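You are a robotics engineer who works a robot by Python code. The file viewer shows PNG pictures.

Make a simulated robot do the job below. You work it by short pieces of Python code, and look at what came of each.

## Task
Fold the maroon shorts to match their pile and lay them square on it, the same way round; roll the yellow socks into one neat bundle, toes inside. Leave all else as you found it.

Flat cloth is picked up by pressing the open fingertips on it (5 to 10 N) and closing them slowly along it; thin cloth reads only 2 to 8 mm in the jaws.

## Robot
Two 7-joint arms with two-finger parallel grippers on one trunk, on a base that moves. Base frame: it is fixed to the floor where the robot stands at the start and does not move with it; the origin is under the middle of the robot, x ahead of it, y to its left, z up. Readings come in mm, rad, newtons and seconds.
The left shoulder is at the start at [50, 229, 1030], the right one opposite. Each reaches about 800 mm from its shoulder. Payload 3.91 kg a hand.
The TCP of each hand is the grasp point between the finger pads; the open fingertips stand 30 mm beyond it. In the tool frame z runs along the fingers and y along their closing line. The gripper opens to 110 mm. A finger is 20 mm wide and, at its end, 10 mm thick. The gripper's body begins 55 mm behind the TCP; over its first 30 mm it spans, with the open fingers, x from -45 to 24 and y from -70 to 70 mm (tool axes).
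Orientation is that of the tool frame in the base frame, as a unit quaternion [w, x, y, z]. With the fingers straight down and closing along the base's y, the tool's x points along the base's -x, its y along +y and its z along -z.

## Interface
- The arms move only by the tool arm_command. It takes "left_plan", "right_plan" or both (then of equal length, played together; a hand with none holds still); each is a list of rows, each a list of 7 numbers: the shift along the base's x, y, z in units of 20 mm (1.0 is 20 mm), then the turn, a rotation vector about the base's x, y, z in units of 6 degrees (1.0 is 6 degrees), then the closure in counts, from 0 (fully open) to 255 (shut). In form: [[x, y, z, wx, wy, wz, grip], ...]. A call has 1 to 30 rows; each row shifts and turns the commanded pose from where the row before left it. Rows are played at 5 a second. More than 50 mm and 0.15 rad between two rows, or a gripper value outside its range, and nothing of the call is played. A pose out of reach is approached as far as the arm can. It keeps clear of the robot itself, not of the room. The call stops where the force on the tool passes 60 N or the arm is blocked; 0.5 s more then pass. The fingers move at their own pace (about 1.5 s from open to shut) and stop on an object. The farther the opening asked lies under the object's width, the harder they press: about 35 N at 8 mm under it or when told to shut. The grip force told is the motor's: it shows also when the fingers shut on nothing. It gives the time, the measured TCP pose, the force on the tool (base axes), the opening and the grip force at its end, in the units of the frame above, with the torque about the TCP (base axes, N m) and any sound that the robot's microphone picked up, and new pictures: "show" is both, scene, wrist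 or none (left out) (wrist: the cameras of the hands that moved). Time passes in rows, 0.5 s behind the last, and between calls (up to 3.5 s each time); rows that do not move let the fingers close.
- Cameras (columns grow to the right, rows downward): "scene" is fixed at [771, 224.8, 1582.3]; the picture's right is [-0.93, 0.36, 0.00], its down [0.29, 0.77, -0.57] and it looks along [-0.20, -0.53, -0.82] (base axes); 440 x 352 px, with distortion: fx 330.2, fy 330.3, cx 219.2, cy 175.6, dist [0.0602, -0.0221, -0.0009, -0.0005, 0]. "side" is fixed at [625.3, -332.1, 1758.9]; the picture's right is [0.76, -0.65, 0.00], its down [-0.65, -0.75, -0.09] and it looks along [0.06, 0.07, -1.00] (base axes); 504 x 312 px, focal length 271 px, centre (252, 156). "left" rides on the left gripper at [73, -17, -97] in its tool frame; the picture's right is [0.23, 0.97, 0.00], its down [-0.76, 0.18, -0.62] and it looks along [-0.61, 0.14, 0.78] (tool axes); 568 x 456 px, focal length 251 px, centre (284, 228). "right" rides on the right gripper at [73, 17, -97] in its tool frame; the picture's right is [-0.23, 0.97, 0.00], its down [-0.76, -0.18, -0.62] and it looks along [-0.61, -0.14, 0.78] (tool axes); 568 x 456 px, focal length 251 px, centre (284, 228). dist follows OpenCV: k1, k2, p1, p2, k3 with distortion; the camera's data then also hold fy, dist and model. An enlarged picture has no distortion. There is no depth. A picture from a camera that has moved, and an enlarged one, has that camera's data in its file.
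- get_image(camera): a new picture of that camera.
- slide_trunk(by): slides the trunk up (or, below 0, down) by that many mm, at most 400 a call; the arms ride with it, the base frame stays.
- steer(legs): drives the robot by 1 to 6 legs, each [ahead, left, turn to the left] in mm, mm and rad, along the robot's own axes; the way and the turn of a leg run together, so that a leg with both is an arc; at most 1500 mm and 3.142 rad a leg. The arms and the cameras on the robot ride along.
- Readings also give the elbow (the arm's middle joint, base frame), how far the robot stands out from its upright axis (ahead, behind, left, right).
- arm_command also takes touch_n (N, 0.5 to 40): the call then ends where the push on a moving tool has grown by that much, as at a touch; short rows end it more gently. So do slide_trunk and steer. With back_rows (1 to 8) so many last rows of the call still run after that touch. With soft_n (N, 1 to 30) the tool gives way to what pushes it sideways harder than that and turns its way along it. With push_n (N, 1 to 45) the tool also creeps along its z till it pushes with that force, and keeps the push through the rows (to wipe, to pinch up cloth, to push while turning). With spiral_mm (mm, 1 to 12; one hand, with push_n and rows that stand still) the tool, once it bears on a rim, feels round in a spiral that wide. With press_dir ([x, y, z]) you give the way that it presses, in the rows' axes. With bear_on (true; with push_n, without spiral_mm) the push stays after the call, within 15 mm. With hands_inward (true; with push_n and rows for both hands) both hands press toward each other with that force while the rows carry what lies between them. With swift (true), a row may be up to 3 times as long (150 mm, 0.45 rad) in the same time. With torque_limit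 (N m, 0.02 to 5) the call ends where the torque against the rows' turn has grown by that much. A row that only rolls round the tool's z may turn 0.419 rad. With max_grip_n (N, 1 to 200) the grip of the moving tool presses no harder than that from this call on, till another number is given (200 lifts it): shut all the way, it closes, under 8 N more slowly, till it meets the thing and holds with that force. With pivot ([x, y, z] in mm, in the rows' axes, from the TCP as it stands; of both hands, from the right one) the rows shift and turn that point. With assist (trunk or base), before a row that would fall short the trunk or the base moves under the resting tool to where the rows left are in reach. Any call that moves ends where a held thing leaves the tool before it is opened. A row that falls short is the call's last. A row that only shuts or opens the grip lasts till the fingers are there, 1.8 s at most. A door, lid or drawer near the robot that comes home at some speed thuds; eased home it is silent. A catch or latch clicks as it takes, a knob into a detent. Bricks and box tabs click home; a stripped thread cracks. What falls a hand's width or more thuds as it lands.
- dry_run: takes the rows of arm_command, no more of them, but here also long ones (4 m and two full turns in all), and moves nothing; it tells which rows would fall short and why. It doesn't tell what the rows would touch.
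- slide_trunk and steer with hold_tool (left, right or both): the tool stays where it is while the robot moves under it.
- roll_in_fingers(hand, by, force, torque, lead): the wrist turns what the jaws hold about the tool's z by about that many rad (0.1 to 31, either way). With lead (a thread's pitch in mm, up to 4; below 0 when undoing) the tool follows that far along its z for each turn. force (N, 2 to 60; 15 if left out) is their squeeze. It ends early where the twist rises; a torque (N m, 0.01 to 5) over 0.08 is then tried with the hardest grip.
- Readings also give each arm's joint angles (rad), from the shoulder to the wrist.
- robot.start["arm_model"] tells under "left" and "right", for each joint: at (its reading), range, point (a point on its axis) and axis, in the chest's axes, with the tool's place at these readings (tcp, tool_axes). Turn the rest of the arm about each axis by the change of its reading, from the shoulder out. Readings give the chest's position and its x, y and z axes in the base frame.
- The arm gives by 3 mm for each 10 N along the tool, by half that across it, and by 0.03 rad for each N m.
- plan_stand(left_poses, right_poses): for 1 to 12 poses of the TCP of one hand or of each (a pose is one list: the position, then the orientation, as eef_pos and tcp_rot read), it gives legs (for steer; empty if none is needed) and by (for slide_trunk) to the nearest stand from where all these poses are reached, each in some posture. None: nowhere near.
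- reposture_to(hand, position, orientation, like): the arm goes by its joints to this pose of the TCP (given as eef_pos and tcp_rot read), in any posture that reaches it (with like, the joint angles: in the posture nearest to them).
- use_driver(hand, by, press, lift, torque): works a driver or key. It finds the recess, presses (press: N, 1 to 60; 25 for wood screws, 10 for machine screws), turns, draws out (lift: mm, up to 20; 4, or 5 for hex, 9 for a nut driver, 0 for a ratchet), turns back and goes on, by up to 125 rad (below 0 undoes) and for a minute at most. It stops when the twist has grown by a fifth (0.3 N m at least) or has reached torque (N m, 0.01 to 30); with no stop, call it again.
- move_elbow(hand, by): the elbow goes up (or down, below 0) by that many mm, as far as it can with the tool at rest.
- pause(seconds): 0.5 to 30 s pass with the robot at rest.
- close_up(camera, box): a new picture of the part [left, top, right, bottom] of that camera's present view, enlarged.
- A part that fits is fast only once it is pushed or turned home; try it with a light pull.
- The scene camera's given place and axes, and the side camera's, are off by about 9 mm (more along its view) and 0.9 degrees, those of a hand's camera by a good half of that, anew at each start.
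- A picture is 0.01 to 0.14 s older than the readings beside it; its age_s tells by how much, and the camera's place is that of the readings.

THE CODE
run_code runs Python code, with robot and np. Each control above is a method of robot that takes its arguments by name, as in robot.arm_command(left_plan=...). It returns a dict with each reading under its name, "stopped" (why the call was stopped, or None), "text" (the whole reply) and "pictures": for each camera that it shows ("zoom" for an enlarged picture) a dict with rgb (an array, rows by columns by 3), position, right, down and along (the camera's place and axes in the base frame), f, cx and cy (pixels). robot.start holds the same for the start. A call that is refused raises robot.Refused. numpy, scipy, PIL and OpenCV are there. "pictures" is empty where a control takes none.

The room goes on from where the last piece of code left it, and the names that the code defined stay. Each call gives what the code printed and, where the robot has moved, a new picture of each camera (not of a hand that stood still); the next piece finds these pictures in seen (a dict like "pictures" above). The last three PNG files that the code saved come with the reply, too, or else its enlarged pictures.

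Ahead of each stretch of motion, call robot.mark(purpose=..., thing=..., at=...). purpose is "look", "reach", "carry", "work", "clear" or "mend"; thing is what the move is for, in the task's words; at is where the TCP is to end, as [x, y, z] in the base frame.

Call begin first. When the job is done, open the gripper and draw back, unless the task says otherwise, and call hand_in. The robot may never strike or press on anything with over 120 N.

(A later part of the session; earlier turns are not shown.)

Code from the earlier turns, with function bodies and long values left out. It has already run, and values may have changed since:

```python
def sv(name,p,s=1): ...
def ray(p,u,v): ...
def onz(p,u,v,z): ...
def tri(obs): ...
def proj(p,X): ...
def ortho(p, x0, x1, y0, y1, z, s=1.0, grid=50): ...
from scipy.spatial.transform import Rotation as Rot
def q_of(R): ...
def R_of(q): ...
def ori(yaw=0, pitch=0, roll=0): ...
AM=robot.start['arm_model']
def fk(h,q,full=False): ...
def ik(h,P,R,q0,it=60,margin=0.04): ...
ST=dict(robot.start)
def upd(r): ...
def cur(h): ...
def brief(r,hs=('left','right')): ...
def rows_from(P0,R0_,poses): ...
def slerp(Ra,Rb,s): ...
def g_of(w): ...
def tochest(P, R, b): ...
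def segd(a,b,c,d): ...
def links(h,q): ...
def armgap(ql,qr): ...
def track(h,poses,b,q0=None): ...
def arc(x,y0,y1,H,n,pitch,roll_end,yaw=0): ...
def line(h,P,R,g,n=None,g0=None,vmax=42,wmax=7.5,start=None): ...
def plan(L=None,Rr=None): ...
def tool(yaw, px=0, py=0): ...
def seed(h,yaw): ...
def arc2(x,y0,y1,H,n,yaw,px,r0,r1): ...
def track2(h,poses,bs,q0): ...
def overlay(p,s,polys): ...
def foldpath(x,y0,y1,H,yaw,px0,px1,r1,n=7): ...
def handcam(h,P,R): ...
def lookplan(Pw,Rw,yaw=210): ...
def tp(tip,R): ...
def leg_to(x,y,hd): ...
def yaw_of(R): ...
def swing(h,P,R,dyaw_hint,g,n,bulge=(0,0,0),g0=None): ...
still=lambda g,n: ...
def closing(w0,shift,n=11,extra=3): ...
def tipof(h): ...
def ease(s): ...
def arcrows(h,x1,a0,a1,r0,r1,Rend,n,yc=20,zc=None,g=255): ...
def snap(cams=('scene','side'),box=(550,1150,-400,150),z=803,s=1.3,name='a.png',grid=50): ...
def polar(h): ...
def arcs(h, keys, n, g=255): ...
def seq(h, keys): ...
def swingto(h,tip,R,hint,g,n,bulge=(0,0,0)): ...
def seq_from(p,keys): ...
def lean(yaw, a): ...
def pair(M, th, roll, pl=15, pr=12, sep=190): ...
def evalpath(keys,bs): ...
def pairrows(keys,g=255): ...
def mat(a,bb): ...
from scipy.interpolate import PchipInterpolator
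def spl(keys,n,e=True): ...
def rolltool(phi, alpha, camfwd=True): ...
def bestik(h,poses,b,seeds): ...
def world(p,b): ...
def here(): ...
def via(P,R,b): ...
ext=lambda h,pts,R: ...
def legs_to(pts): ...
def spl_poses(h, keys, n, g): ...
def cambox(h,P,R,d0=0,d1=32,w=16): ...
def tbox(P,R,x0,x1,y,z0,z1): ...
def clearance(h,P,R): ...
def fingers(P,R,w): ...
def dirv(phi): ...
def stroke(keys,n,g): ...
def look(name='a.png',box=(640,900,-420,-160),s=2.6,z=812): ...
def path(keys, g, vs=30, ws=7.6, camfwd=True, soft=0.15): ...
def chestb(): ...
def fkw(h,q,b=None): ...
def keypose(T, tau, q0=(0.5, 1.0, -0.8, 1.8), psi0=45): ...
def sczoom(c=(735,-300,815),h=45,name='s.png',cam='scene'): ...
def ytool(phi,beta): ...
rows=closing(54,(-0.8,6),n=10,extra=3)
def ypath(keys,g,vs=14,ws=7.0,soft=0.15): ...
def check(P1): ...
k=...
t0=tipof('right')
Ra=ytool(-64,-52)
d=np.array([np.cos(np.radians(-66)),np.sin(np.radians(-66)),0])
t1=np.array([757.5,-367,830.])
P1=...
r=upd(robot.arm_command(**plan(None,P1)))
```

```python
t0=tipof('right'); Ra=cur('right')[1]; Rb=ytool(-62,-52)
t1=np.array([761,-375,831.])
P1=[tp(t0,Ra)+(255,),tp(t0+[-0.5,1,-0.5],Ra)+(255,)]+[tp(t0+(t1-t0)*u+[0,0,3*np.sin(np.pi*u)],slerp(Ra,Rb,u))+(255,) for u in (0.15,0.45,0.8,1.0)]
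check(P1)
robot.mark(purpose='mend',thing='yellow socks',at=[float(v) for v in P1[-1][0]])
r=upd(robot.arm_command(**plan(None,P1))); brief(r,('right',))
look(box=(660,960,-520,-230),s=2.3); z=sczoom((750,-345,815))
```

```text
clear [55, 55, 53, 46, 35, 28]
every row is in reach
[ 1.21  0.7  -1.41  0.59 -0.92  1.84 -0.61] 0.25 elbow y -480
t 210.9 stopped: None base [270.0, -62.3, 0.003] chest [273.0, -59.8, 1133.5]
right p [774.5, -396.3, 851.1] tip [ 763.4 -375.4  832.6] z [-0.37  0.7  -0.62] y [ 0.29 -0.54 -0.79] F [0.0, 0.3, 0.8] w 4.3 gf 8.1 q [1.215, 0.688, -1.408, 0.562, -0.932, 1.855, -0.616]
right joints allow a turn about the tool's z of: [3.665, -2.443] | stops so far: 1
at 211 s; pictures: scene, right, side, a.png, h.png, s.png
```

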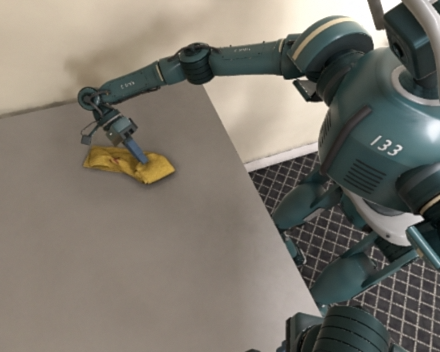

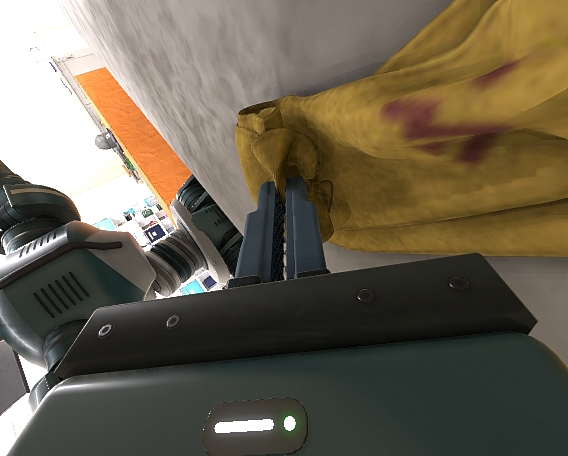

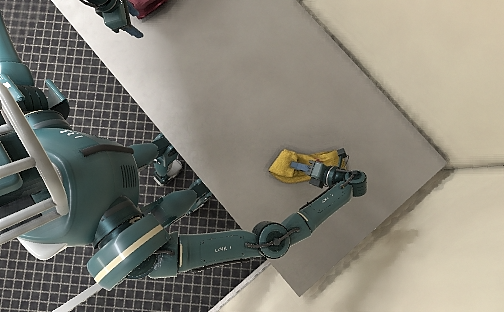

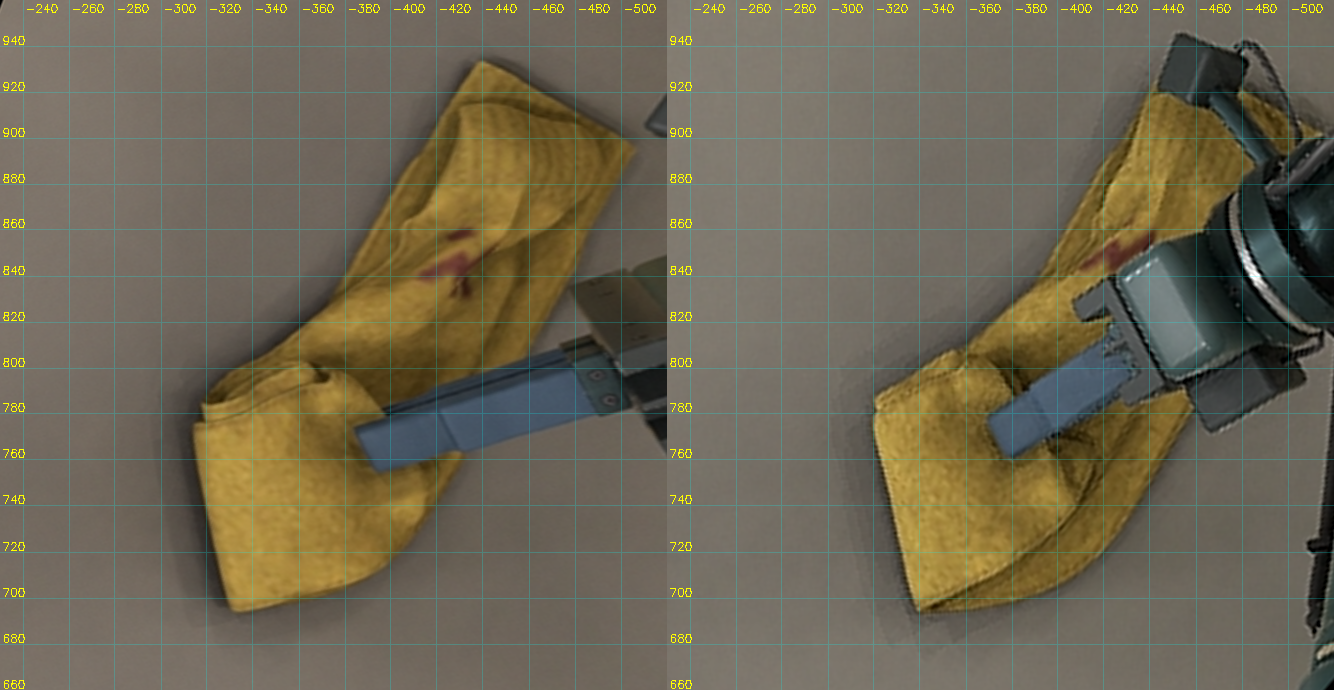

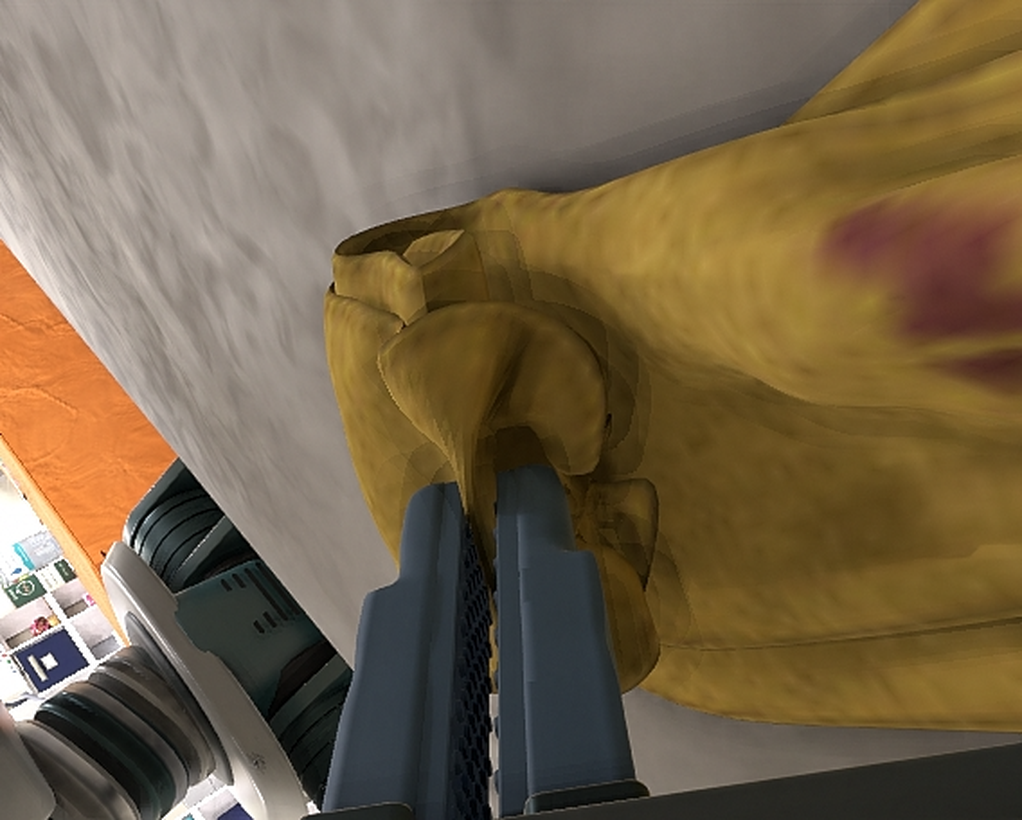

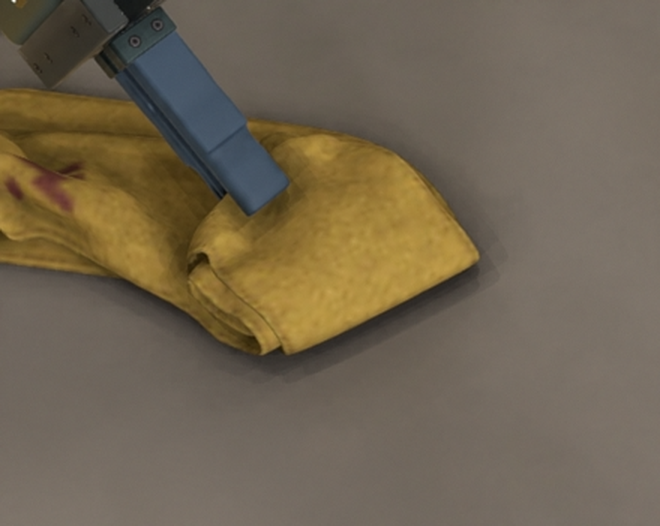

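```python
t0=tipof('right'); Ra=ytool(-62,-52); d=np.array([np.cos(np.radians(-66)),np.sin(np.radians(-66)),0])
P1=[tp(t0+d*3,Ra)+(255,),tp(t0+d*5+[0,0,1],Ra)+(g_of(18),),tp(t0+d*5+[0,0,3],Ra)+(g_of(32),),tp(t0+d*6+[0,0,5],Ra)+(g_of(40),),tp(t0+d*11+[0,0,6],Ra)+(g_of(42),),tp(t0+d*19+[0,0,8],ytool(-62,-49))+(g_of(42),),tp(t0+d*27+[0,0,14],ytool(-62,-43))+(g_of(42),),tp(t0+d*31+[0,0,28],ytool(-62,-36))+(g_of(46),)]
check(P1)
robot.mark(purpose='clear',thing='yellow socks',at=[float(v) for v in P1[-1][0]])
r=upd(robot.arm_command(**plan(None,P1))); brief(r,('right',))
look(box=(660,960,-520,-230),s=2.3); z=sczoom((750,-345,815))
```

```text
clear [30, 31, 33, 35, 36, 44, 61, 88]
every row is in reach
[ 1.34  0.84 -1.47  0.87 -1.08  1.71 -0.46] 0.22 elbow y -506
t 213.0 stopped: None base [269.9, -62.3, 0.003] chest [273.1, -59.7, 1133.5]
right p [784.3, -420.6, 882.8] tip [ 776.  -405.1  858.5] z [-0.28  0.52 -0.81] y [ 0.38 -0.72 -0.59] F [0.4, -0.4, 0.1] w 46.3 gf 0.1 q [1.337, 0.836, -1.463, 0.86, -1.091, 1.71, -0.468]
right joints allow a turn about the tool's z of: [3.491, -2.443] | stops so far: 1
at 213 s; pictures: scene, right, side, a.png, h.png, s.png
```

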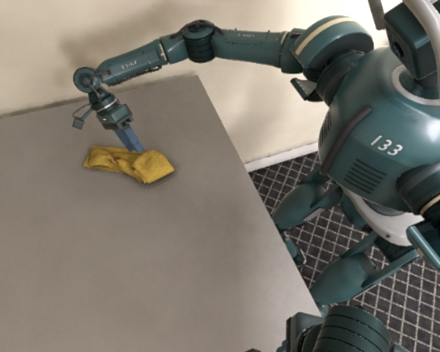

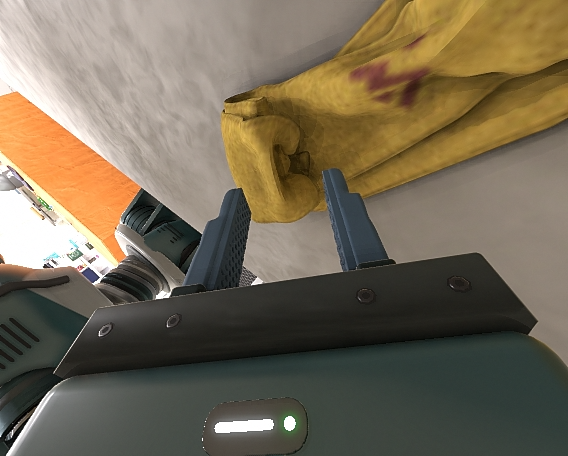

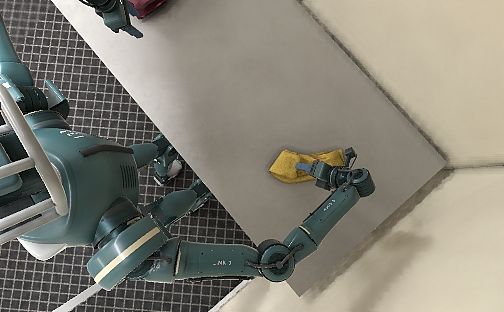

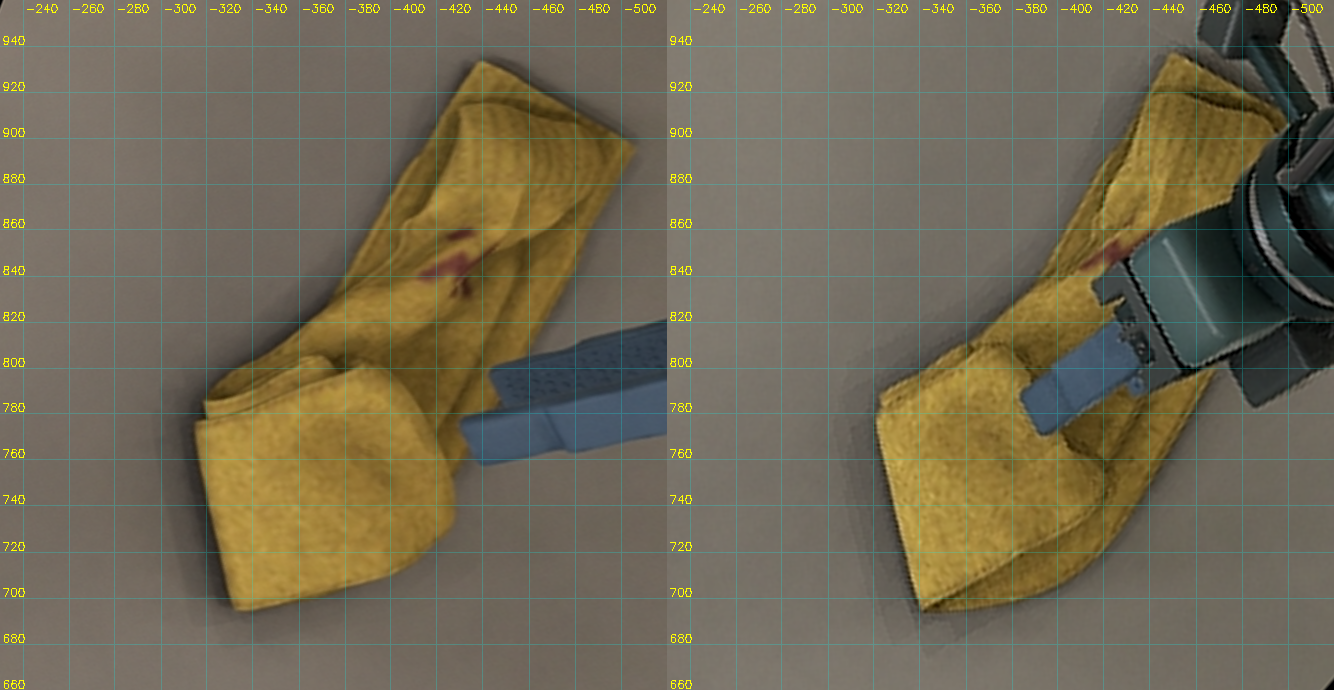

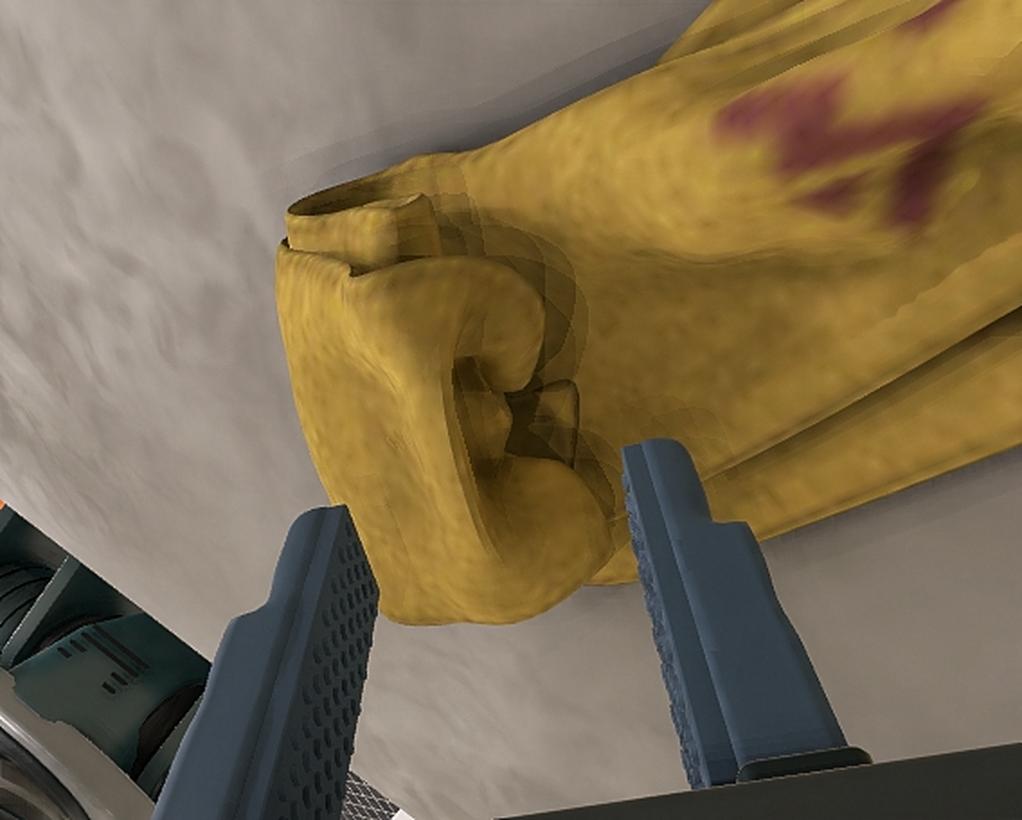

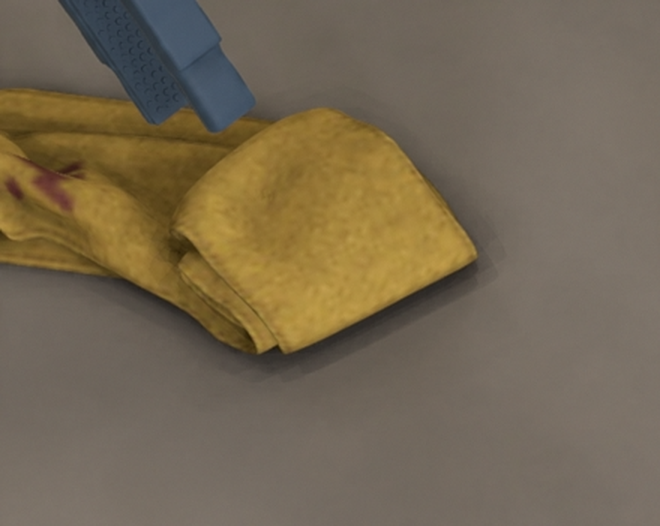

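```python
t0=tipof('right')
k=[[*t0,-62,-36],[770,-396,876,-66,-24],[754,-366,876,-74,-4],[745,-351,850,-78,7],[744,-349,822,-78,8],[744,-349,808,-78,8]]
P1=ypath(k,g_of(50),vs=16,soft=0.4); check(P1)
robot.mark(purpose='reach',thing='yellow socks',at=[float(v) for v in P1[-1][0]])
r=upd(robot.arm_command(**plan(None,P1))); brief(r,('right',))
a=robot.close_up(camera='right',box=[140,40,440,280])['pictures']['zoom']; sv('g.png',a,1.6)
```

```text
clear [101, 118, 130, 140, 150, 157, 137, 119, 104, 92, 82]
every row is in reach
[ 1.42  0.91 -1.71  1.72 -1.82  1.41  0.65] 0.23 elbow y -542
t 215.7 stopped: None base [269.9, -62.3, 0.003] chest [272.7, -59.7, 1133.1]
right p [742.5, -343.2, 840.6] tip [ 743.4 -347.3  810.9] z [ 0.03 -0.14 -0.99] y [ 0.21 -0.97  0.14] F [0.0, -1.0, 3.3] w 50.1 gf 0.2 q [1.445, 0.906, -1.733, 1.719, -1.805, 1.405, 0.646]
right joints allow a turn about the tool's z of: [2.443, -3.665] | stops so far: 1
at 216 s; pictures: scene, right, side, g.png
```

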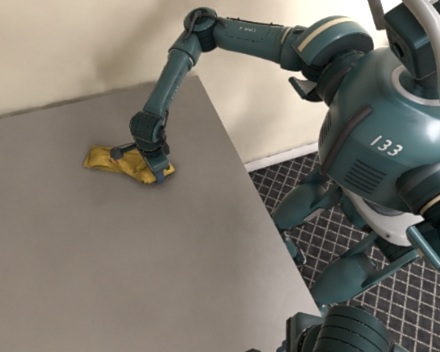

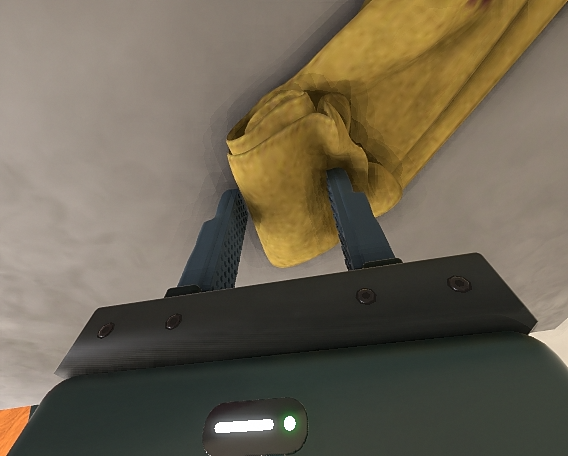

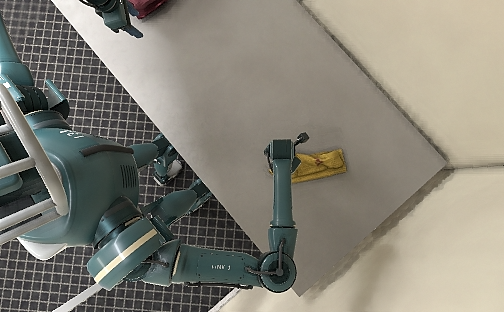

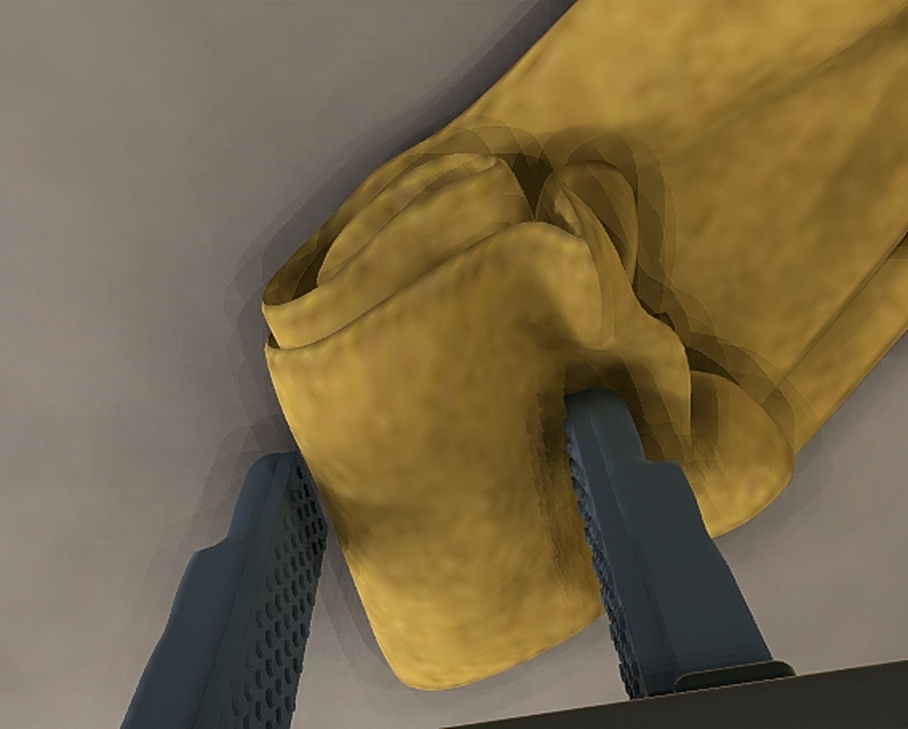

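```python
t0=tipof('right'); d=dirv(-78)
d=np.array([np.cos(np.radians(-78)),np.sin(np.radians(-78)),0]); n=9; P1=[]
for i in range(1,n+1):
    u=i/n
    P1.append(tp(t0+d*3*u+[0,0,-1.5*min(1,2*u)-0.5*u],ytool(-78,8+14*min(1,1.25*u)))+(g_of(50*(1-u)),))
P1+=[P1[-1][:2]+(255,)]*2
robot.mark(purpose='work',thing='yellow socks',at=[float(v) for v in P1[-1][0]])
r=upd(robot.arm_command(**plan(None,P1),max_grip_n=8)); brief(r,('right',))
look(box=(660,960,-520,-230),s=2.3); z=sczoom((750,-355,815))
```

```text
t 218.7 stopped: None base [270.0, -62.3, 0.003] chest [272.7, -59.7, 1133.7]
right p [741.3, -340.3, 836.3] tip [ 743.6 -351.4  808.5] z [ 0.08 -0.37 -0.93] y [ 0.19 -0.91  0.38] F [0.8, -0.7, 5.3] w 22.2 gf 5.1 q [1.475, 0.792, -1.829, 1.744, -1.972, 1.541, 0.822]
right joints allow a turn about the tool's z of: [2.269, -3.84] | stops so far: 1
at 221 s; pictures: scene, right, side, a.png, h.png, s.png
```

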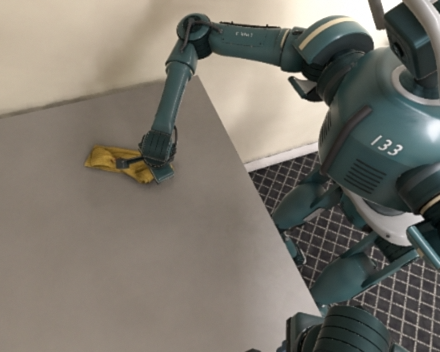

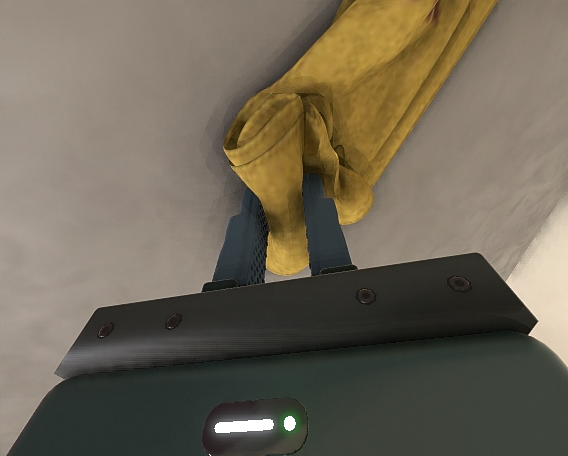

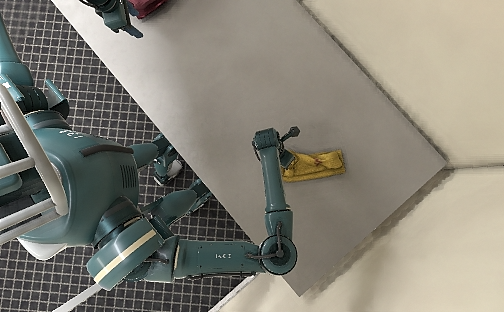

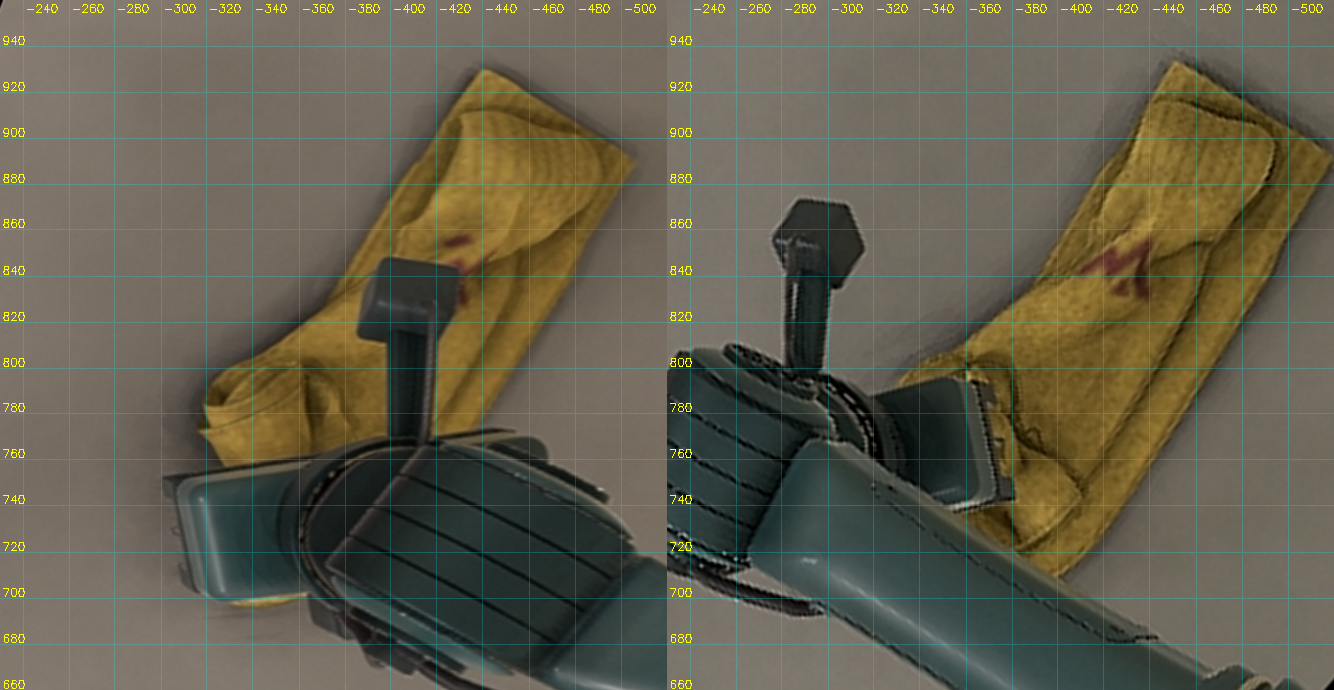

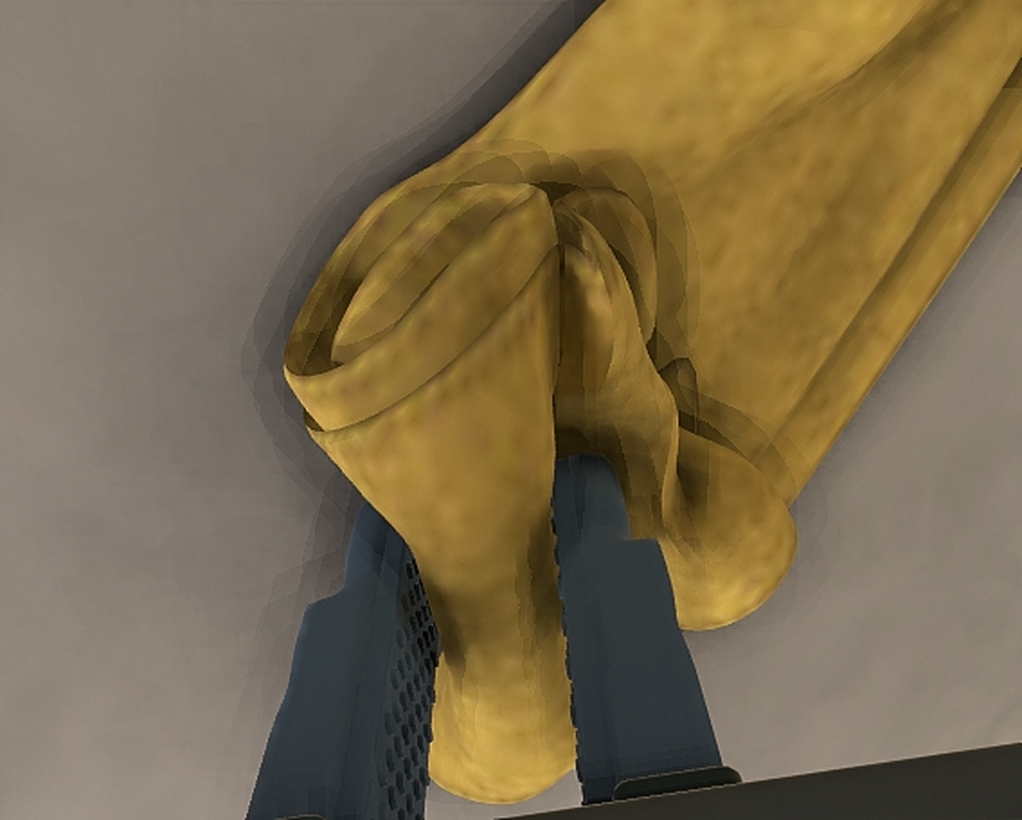

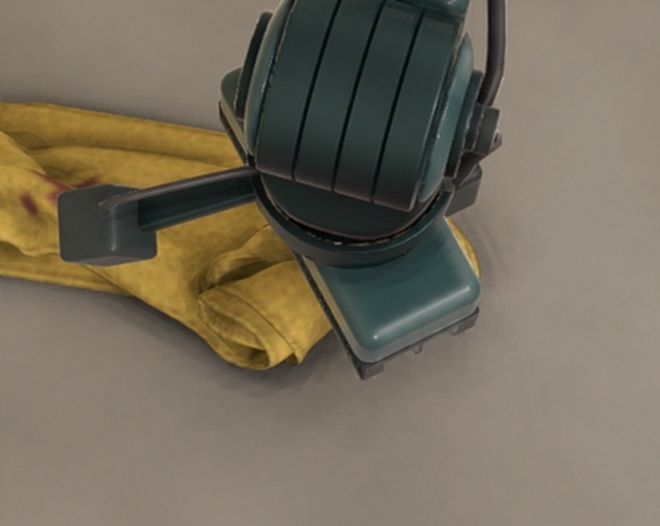

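```python
t0=tipof('right')
k3=[[*t0,-78,22],[746,-357,832,-75,12],[757,-374,857,-64,-6],[779,-399,866,-47,-26],[803,-420,856,-32,-44],[807,-423,841,-28,-50]]
P1=ypath(k3,255); check(P1)
k4=[[860,-452,870,-30,-26],[885,-466,850,-30,-50]]
for kk in (k3[-1],k4[-1]):
    P,R=tp(kk[:3],ytool(kk[3],kk[4])); print(robot.plan_stand(right_poses=[list(map(float,P))+list(map(float,q_of(R)))])['text'])
print(AM['right']['range'])
P,R,pts,axs=fk('right',np.array(ST['right_joint angles']),True); print(np.round([world(p,chestb()) for p in pts]))
print({k:v for k,v in ST.items() if 'stand' in k or 'trunk' in k})
```

```text
clear [82, 102, 121, 136, 134, 129, 123, 115, 105, 93, 79, 64, 42]
right hand would fall short: row 11, 12, 13 (row 11: the arm is stretched; short by 13.0 mm and 0.122 rad; no clear posture reaches the last pose from here; it does with the base 200.0 mm ahead and 0.0 to the left; with assist the robot looks for a place from which the rows are in reach)
[ 1.4   0.51 -1.69  0.37 -1.12  1.92 -1.17] 81.81 elbow y -539
legs: [[0.0, -225.0, 0.0], [0.0, 0.0, 1.047]]
by: -100.0
legs: [[0.0, -375.0, 0.0], [0.0, 0.0, 1.047]]
by: -100.0
[[-1.15192, 2.96706], [-0.40143, 2.56563], [-2.56563, 2.56563], [0.03491, 2.51327], [-2.86234, 2.86234], [-2.00713, 2.00713], [-3.00197, 3.00197]]
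[[ 323. -224. 1134.]
 [ 323. -289. 1134.]
 [ 389. -355. 1127.]
 [ 554. -495. 1106.]
 [ 621. -430. 1075.]
 [ 728. -269. 1013.]
 [ 733. -289.  962.]]
{'trunk travel left (down, up)': [-353.0, 150.0], 'stands out': [562.0, 295.0, 578.0, 504.0]}
at 222 s; pictures: scene, side
```

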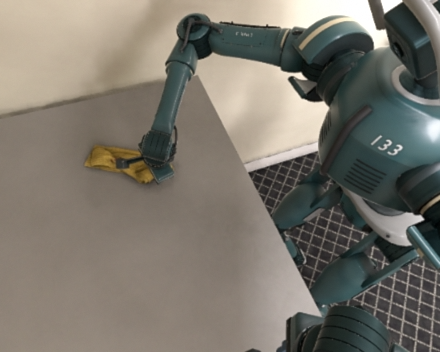

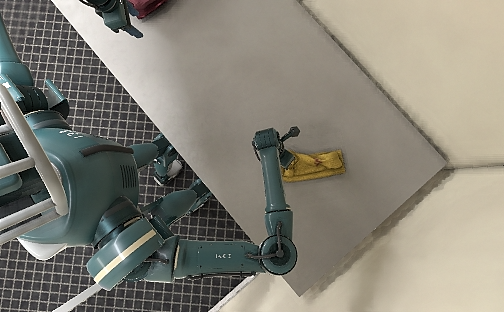

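```python
q0=np.array([1.2,0.8,-1.4,0.9,-0.9,1.7,-0.5])
for phi in (-40,-50,-60,-70,-80,-90):
    print('phi',phi)
    for y in (-300,-380,-450):
        row=[]
        for x in (640,680,720,760,800,840):
            P,R=tp([x,y,845],ytool(phi,-50)); Pc,Rc=tochest(P,R,chestb()); q,e,a=ik('right',Pc,Rc,q0,it=80)
            ok=e<1 and a<0.5
            row.append(f"{x}:{'ok ' if ok else 'NO '}q4={q[3]:.1f},q6={q[5]:.2f},ey={fkw('right',q)[2][1]:.0f}" if ok else f'{x}:NO')
        print('  y',y,' | '.join(row))
```

```text
phi -40
  y -300 640:ok q4=1.4,q6=1.69,ey=-530 | 680:ok q4=1.2,q6=1.76,ey=-505 | 720:ok q4=1.0,q6=1.85,ey=-470 | 760:ok q4=0.6,q6=1.96,ey=-414 | 800:NO | 840:NO
  y -380 640:ok q4=1.3,q6=1.82,ey=-545 | 680:ok q4=1.1,q6=1.89,ey=-519 | 720:ok q4=0.8,q6=1.97,ey=-479 | 760:NO | 800:NO | 840:NO
  y -450 640:ok q4=1.1,q6=1.94,ey=-549 | 680:ok q4=0.8,q6=1.96,ey=-517 | 720:NO | 760:NO | 800:NO | 840:NO
phi -50
  y -300 640:ok q4=1.5,q6=1.57,ey=-546 | 680:ok q4=1.3,q6=1.64,ey=-524 | 720:ok q4=1.1,q6=1.72,ey=-494 | 760:ok q4=0.8,q6=1.82,ey=-451 | 800:NO | 840:NO
  y -380 640:ok q4=1.4,q6=1.72,ey=-558 | 680:ok q4=1.1,q6=1.79,ey=-535 | 720:ok q4=0.9,q6=1.87,ey=-502 | 760:ok q4=0.4,q6=1.97,ey=-438 | 800:NO | 840:NO
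  y -450 640:ok q4=1.1,q6=1.85,ey=-560 | 680:ok q4=0.9,q6=1.93,ey=-534 | 720:ok q4=0.5,q6=1.97,ey=-484 | 760:NO | 800:NO | 840:NO
phi -60
  y -300 640:ok q4=1.6,q6=1.44,ey=-560 | 680:ok q4=1.4,q6=1.51,ey=-541 | 720:ok q4=1.2,q6=1.59,ey=-516 | 760:ok q4=0.9,q6=1.68,ey=-482 | 800:ok q4=0.5,q6=1.81,ey=-423 | 840:NO
  y -380 640:ok q4=1.4,q6=1.60,ey=-570 | 680:ok q4=1.2,q6=1.67,ey=-551 | 720:ok q4=1.0,q6=1.75,ey=-524 | 760:ok q4=0.6,q6=1.85,ey=-480 | 800:NO | 840:NO
  y -450 640:ok q4=1.2,q6=1.75,ey=-572 | 680:ok q4=1.0,q6=1.82,ey=-550 | 720:ok q4=0.7,q6=1.91,ey=-514 | 760:NO | 800:NO | 840:NO
phi -70
  y -300 640:ok q4=1.7,q6=1.29,ey=-573 | 680:ok q4=1.5,q6=1.36,ey=-557 | 720:ok q4=1.3,q6=1.43,ey=-536 | 760:ok q4=1.1,q6=1.52,ey=-508 | 800:ok q4=0.8,q6=1.62,ey=-467 | 840:NO
  y -380 640:ok q4=1.5,q6=1.46,ey=-581 | 680:ok q4=1.3,q6=1.53,ey=-565 | 720:ok q4=1.1,q6=1.60,ey=-543 | 760:ok q4=0.8,q6=1.69,ey=-511 | 800:ok q4=0.3,q6=1.85,ey=-445 | 840:NO
  y -450 640:ok q4=1.3,q6=1.62,ey=-581 | 680:ok q4=1.1,q6=1.69,ey=-564 | 720:ok q4=0.8,q6=1.78,ey=-537 | 760:ok q4=0.4,q6=1.91,ey=-483 | 800:NO | 840:NO
phi -80
  y -300 640:ok q4=1.8,q6=1.13,ey=-583 | 680:ok q4=1.6,q6=1.19,ey=-570 | 720:ok q4=1.4,q6=1.26,ey=-552 | 760:ok q4=1.2,q6=1.34,ey=-529 | 800:ok q4=1.0,q6=1.43,ey=-498 | 840:ok q4=0.6,q6=1.56,ey=-450
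  y -380 640:ok q4=1.6,q6=1.30,ey=-589 | 680:ok q4=1.4,q6=1.37,ey=-577 | 720:ok q4=1.2,q6=1.44,ey=-560 | 760:ok q4=1.0,q6=1.52,ey=-535 | 800:ok q4=0.7,q6=1.63,ey=-496 | 840:NO
  y -450 640:ok q4=1.4,q6=1.48,ey=-589 | 680:ok q4=1.2,q6=1.54,ey=-577 | 720:ok q4=1.0,q6=1.62,ey=-557 | 760:ok q4=0.7,q6=1.72,ey=-524 | 800:NO | 840:NO
phi -90
  y -300 640:ok q4=1.9,q6=0.95,ey=-590 | 680:ok q4=1.7,q6=1.02,ey=-580 | 720:ok q4=1.6,q6=1.09,ey=-566 | 760:ok q4=1.4,q6=1.16,ey=-547 | 800:ok q4=1.2,q6=1.24,ey=-522 | 840:ok q4=0.9,q6=1.34,ey=-488
  y -380 640:ok q4=1.7,q6=1.13,ey=-595 | 680:ok q4=1.5,q6=1.20,ey=-586 | 720:ok q4=1.4,q6=1.27,ey=-573 | 760:ok q4=1.2,q6=1.34,ey=-554 | 800:ok q4=0.9,q6=1.43,ey=-526 | 840:ok q4=0.6,q6=1.55,ey=-479
  y -450 640:ok q4=1.5,q6=1.31,ey=-595 | 680:ok q4=1.3,q6=1.38,ey=-587 | 720:ok q4=1.1,q6=1.45,ey=-572 | 760:ok q4=0.9,q6=1.53,ey=-549 | 800:ok q4=0.5,q6=1.65,ey=-508 | 840:NO
at 222 s; pictures: none, as the robot has not moved
```

```python
t0=tipof('right')
k=[[*t0,-78,22],[741,-347,822,-78,22],[715,-308,826,-81,21],[670,-243,826,-88,20],[626,-178,826,-93,18]]
P1=ypath(k,255,vs=17,soft=0.6); check(P1)
robot.mark(purpose='carry',thing='yellow socks',at=[float(v) for v in P1[-1][0]])
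r=upd(robot.arm_command(**plan(None,P1))); brief(r,('right',))
look(box=(540,840,-400,-110),s=2.3); z=sczoom((660,-240,815),h=55)
```

```text
clear [71, 76, 78, 80, 81, 81, 81, 82, 83, 83, 84, 85, 85]
every row is in reach
[ 1.4   0.46 -1.72  1.98 -1.79  1.74  1.61] 0.22 elbow y -498
t 224.7 stopped: None base [270.0, -62.3, 0.003] chest [272.9, -59.8, 1132.8]
right p [627.4, -168.8, 852.3] tip [ 626.9 -177.9  823.7] z [-0.02 -0.3  -0.95] y [-0.05 -0.95  0.3 ] F [-0.8, -0.1, -0.6] w 14.8 gf 7.6 q [1.405, 0.456, -1.726, 1.979, -1.791, 1.731, 1.602]
right joints allow a turn about the tool's z of: [1.396, -4.538] | stops so far: 1
at 225 s; pictures: scene, right, side, a.png, h.png, s.png
```

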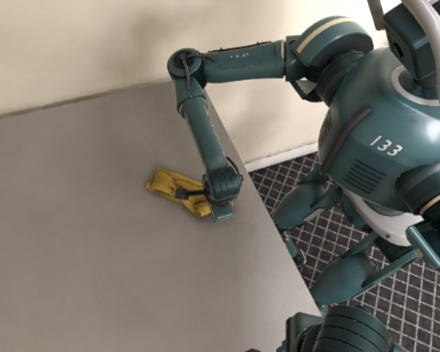

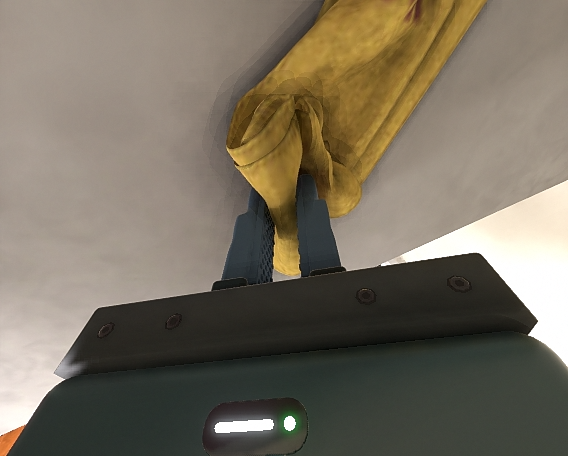

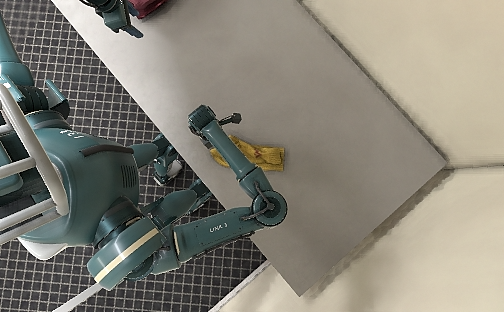

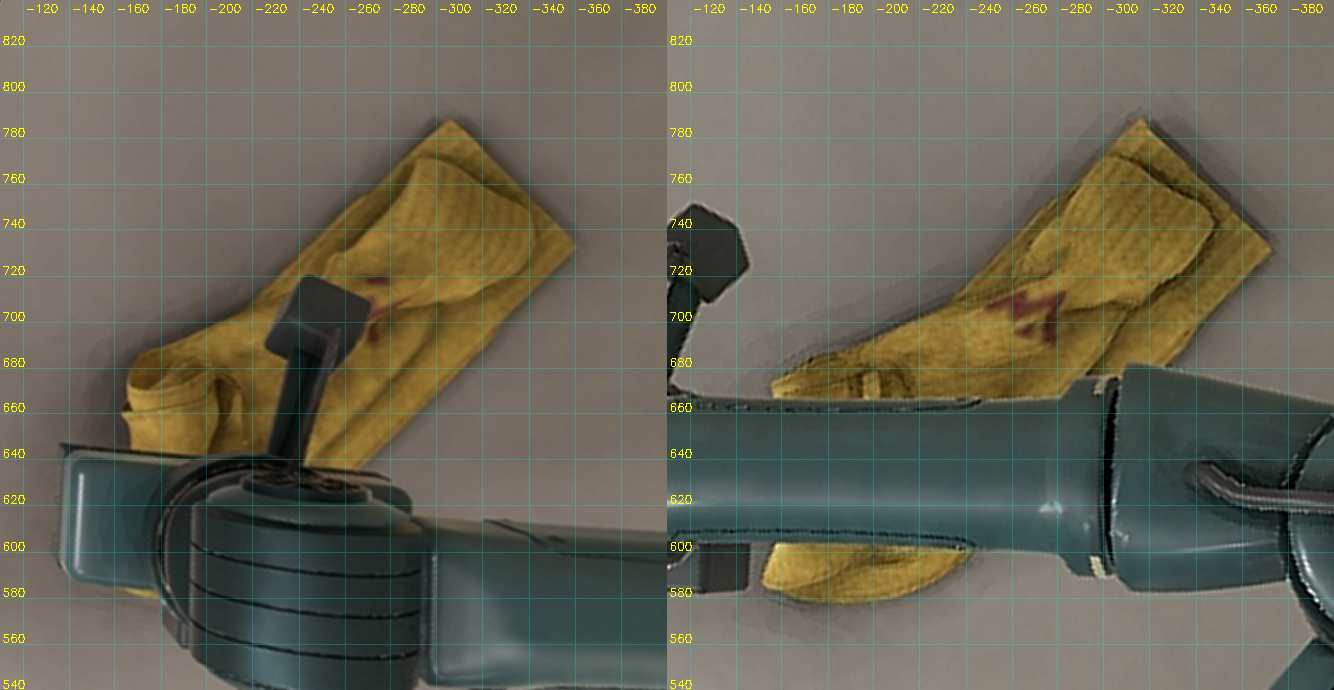

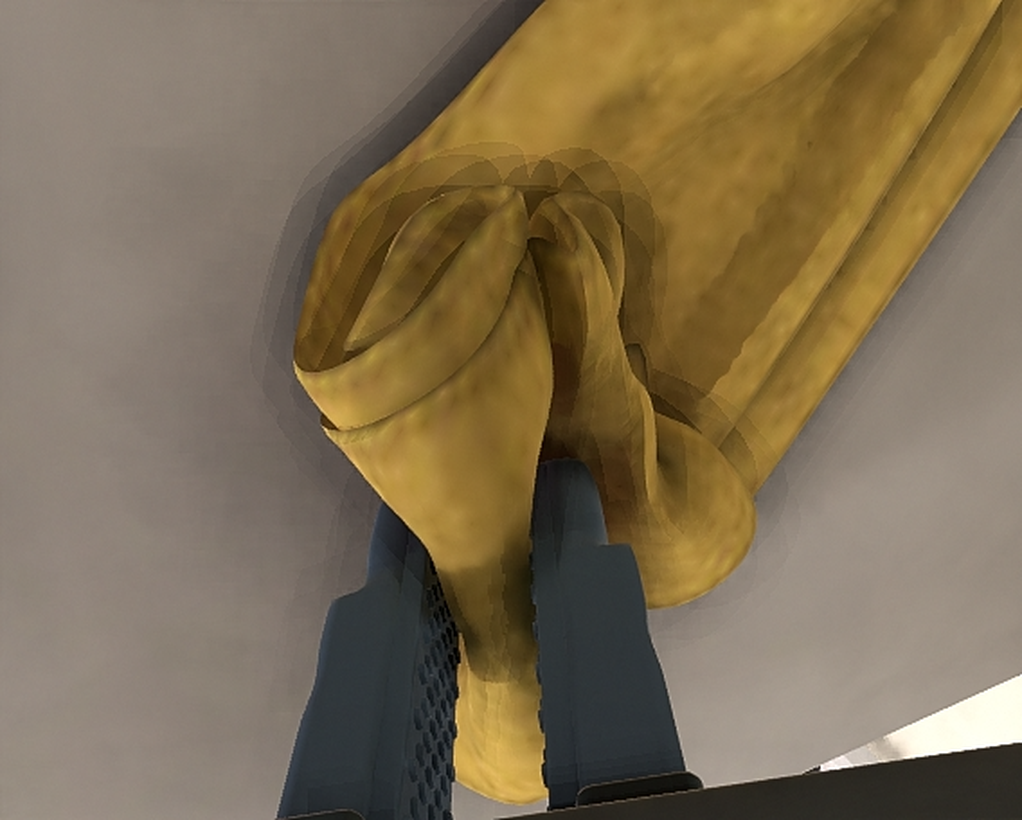

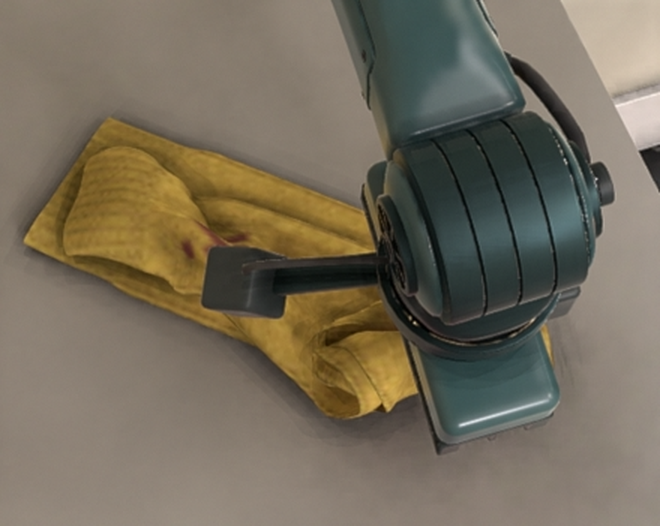

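```python
t0=tipof('right')
k=[[*t0,-93,18],[628,-187,843,-89,6],[635,-206,860,-78,-10],[651,-231,866,-62,-28],[671,-256,856,-48,-45],[674,-260,840,-44,-51]]
P1=ypath(k,255); check(P1)
robot.mark(purpose='work',thing='yellow socks',at=[float(v) for v in P1[-1][0]])
r=upd(robot.arm_command(**plan(None,P1))); brief(r,('right',))
look(box=(540,840,-400,-110),s=2.3); z=sczoom((670,-250,815),h=55)
```

```text
clear [102, 119, 134, 135, 131, 126, 119, 111, 101, 88, 75, 60, 39]
every row is in reach
[ 1.18  0.83 -1.44  1.32 -0.95  1.65 -0.36] 0.04 elbow y -543
t 227.7 stopped: None base [270.0, -62.3, 0.003] chest [273.4, -59.7, 1132.8]
right p [692.0, -276.0, 858.5] tip [ 675.2 -259.8  839.6] z [-0.56  0.54 -0.63] y [ 0.45 -0.44 -0.78] F [-0.3, 0.1, -0.5] w 14.1 gf 6.5 q [1.157, 0.819, -1.407, 1.312, -0.969, 1.672, -0.354]
right joints allow a turn about the tool's z of: [3.665, -2.618] | stops so far: 1
at 229 s; pictures: scene, right, side, a.png, h.png, s.png
```

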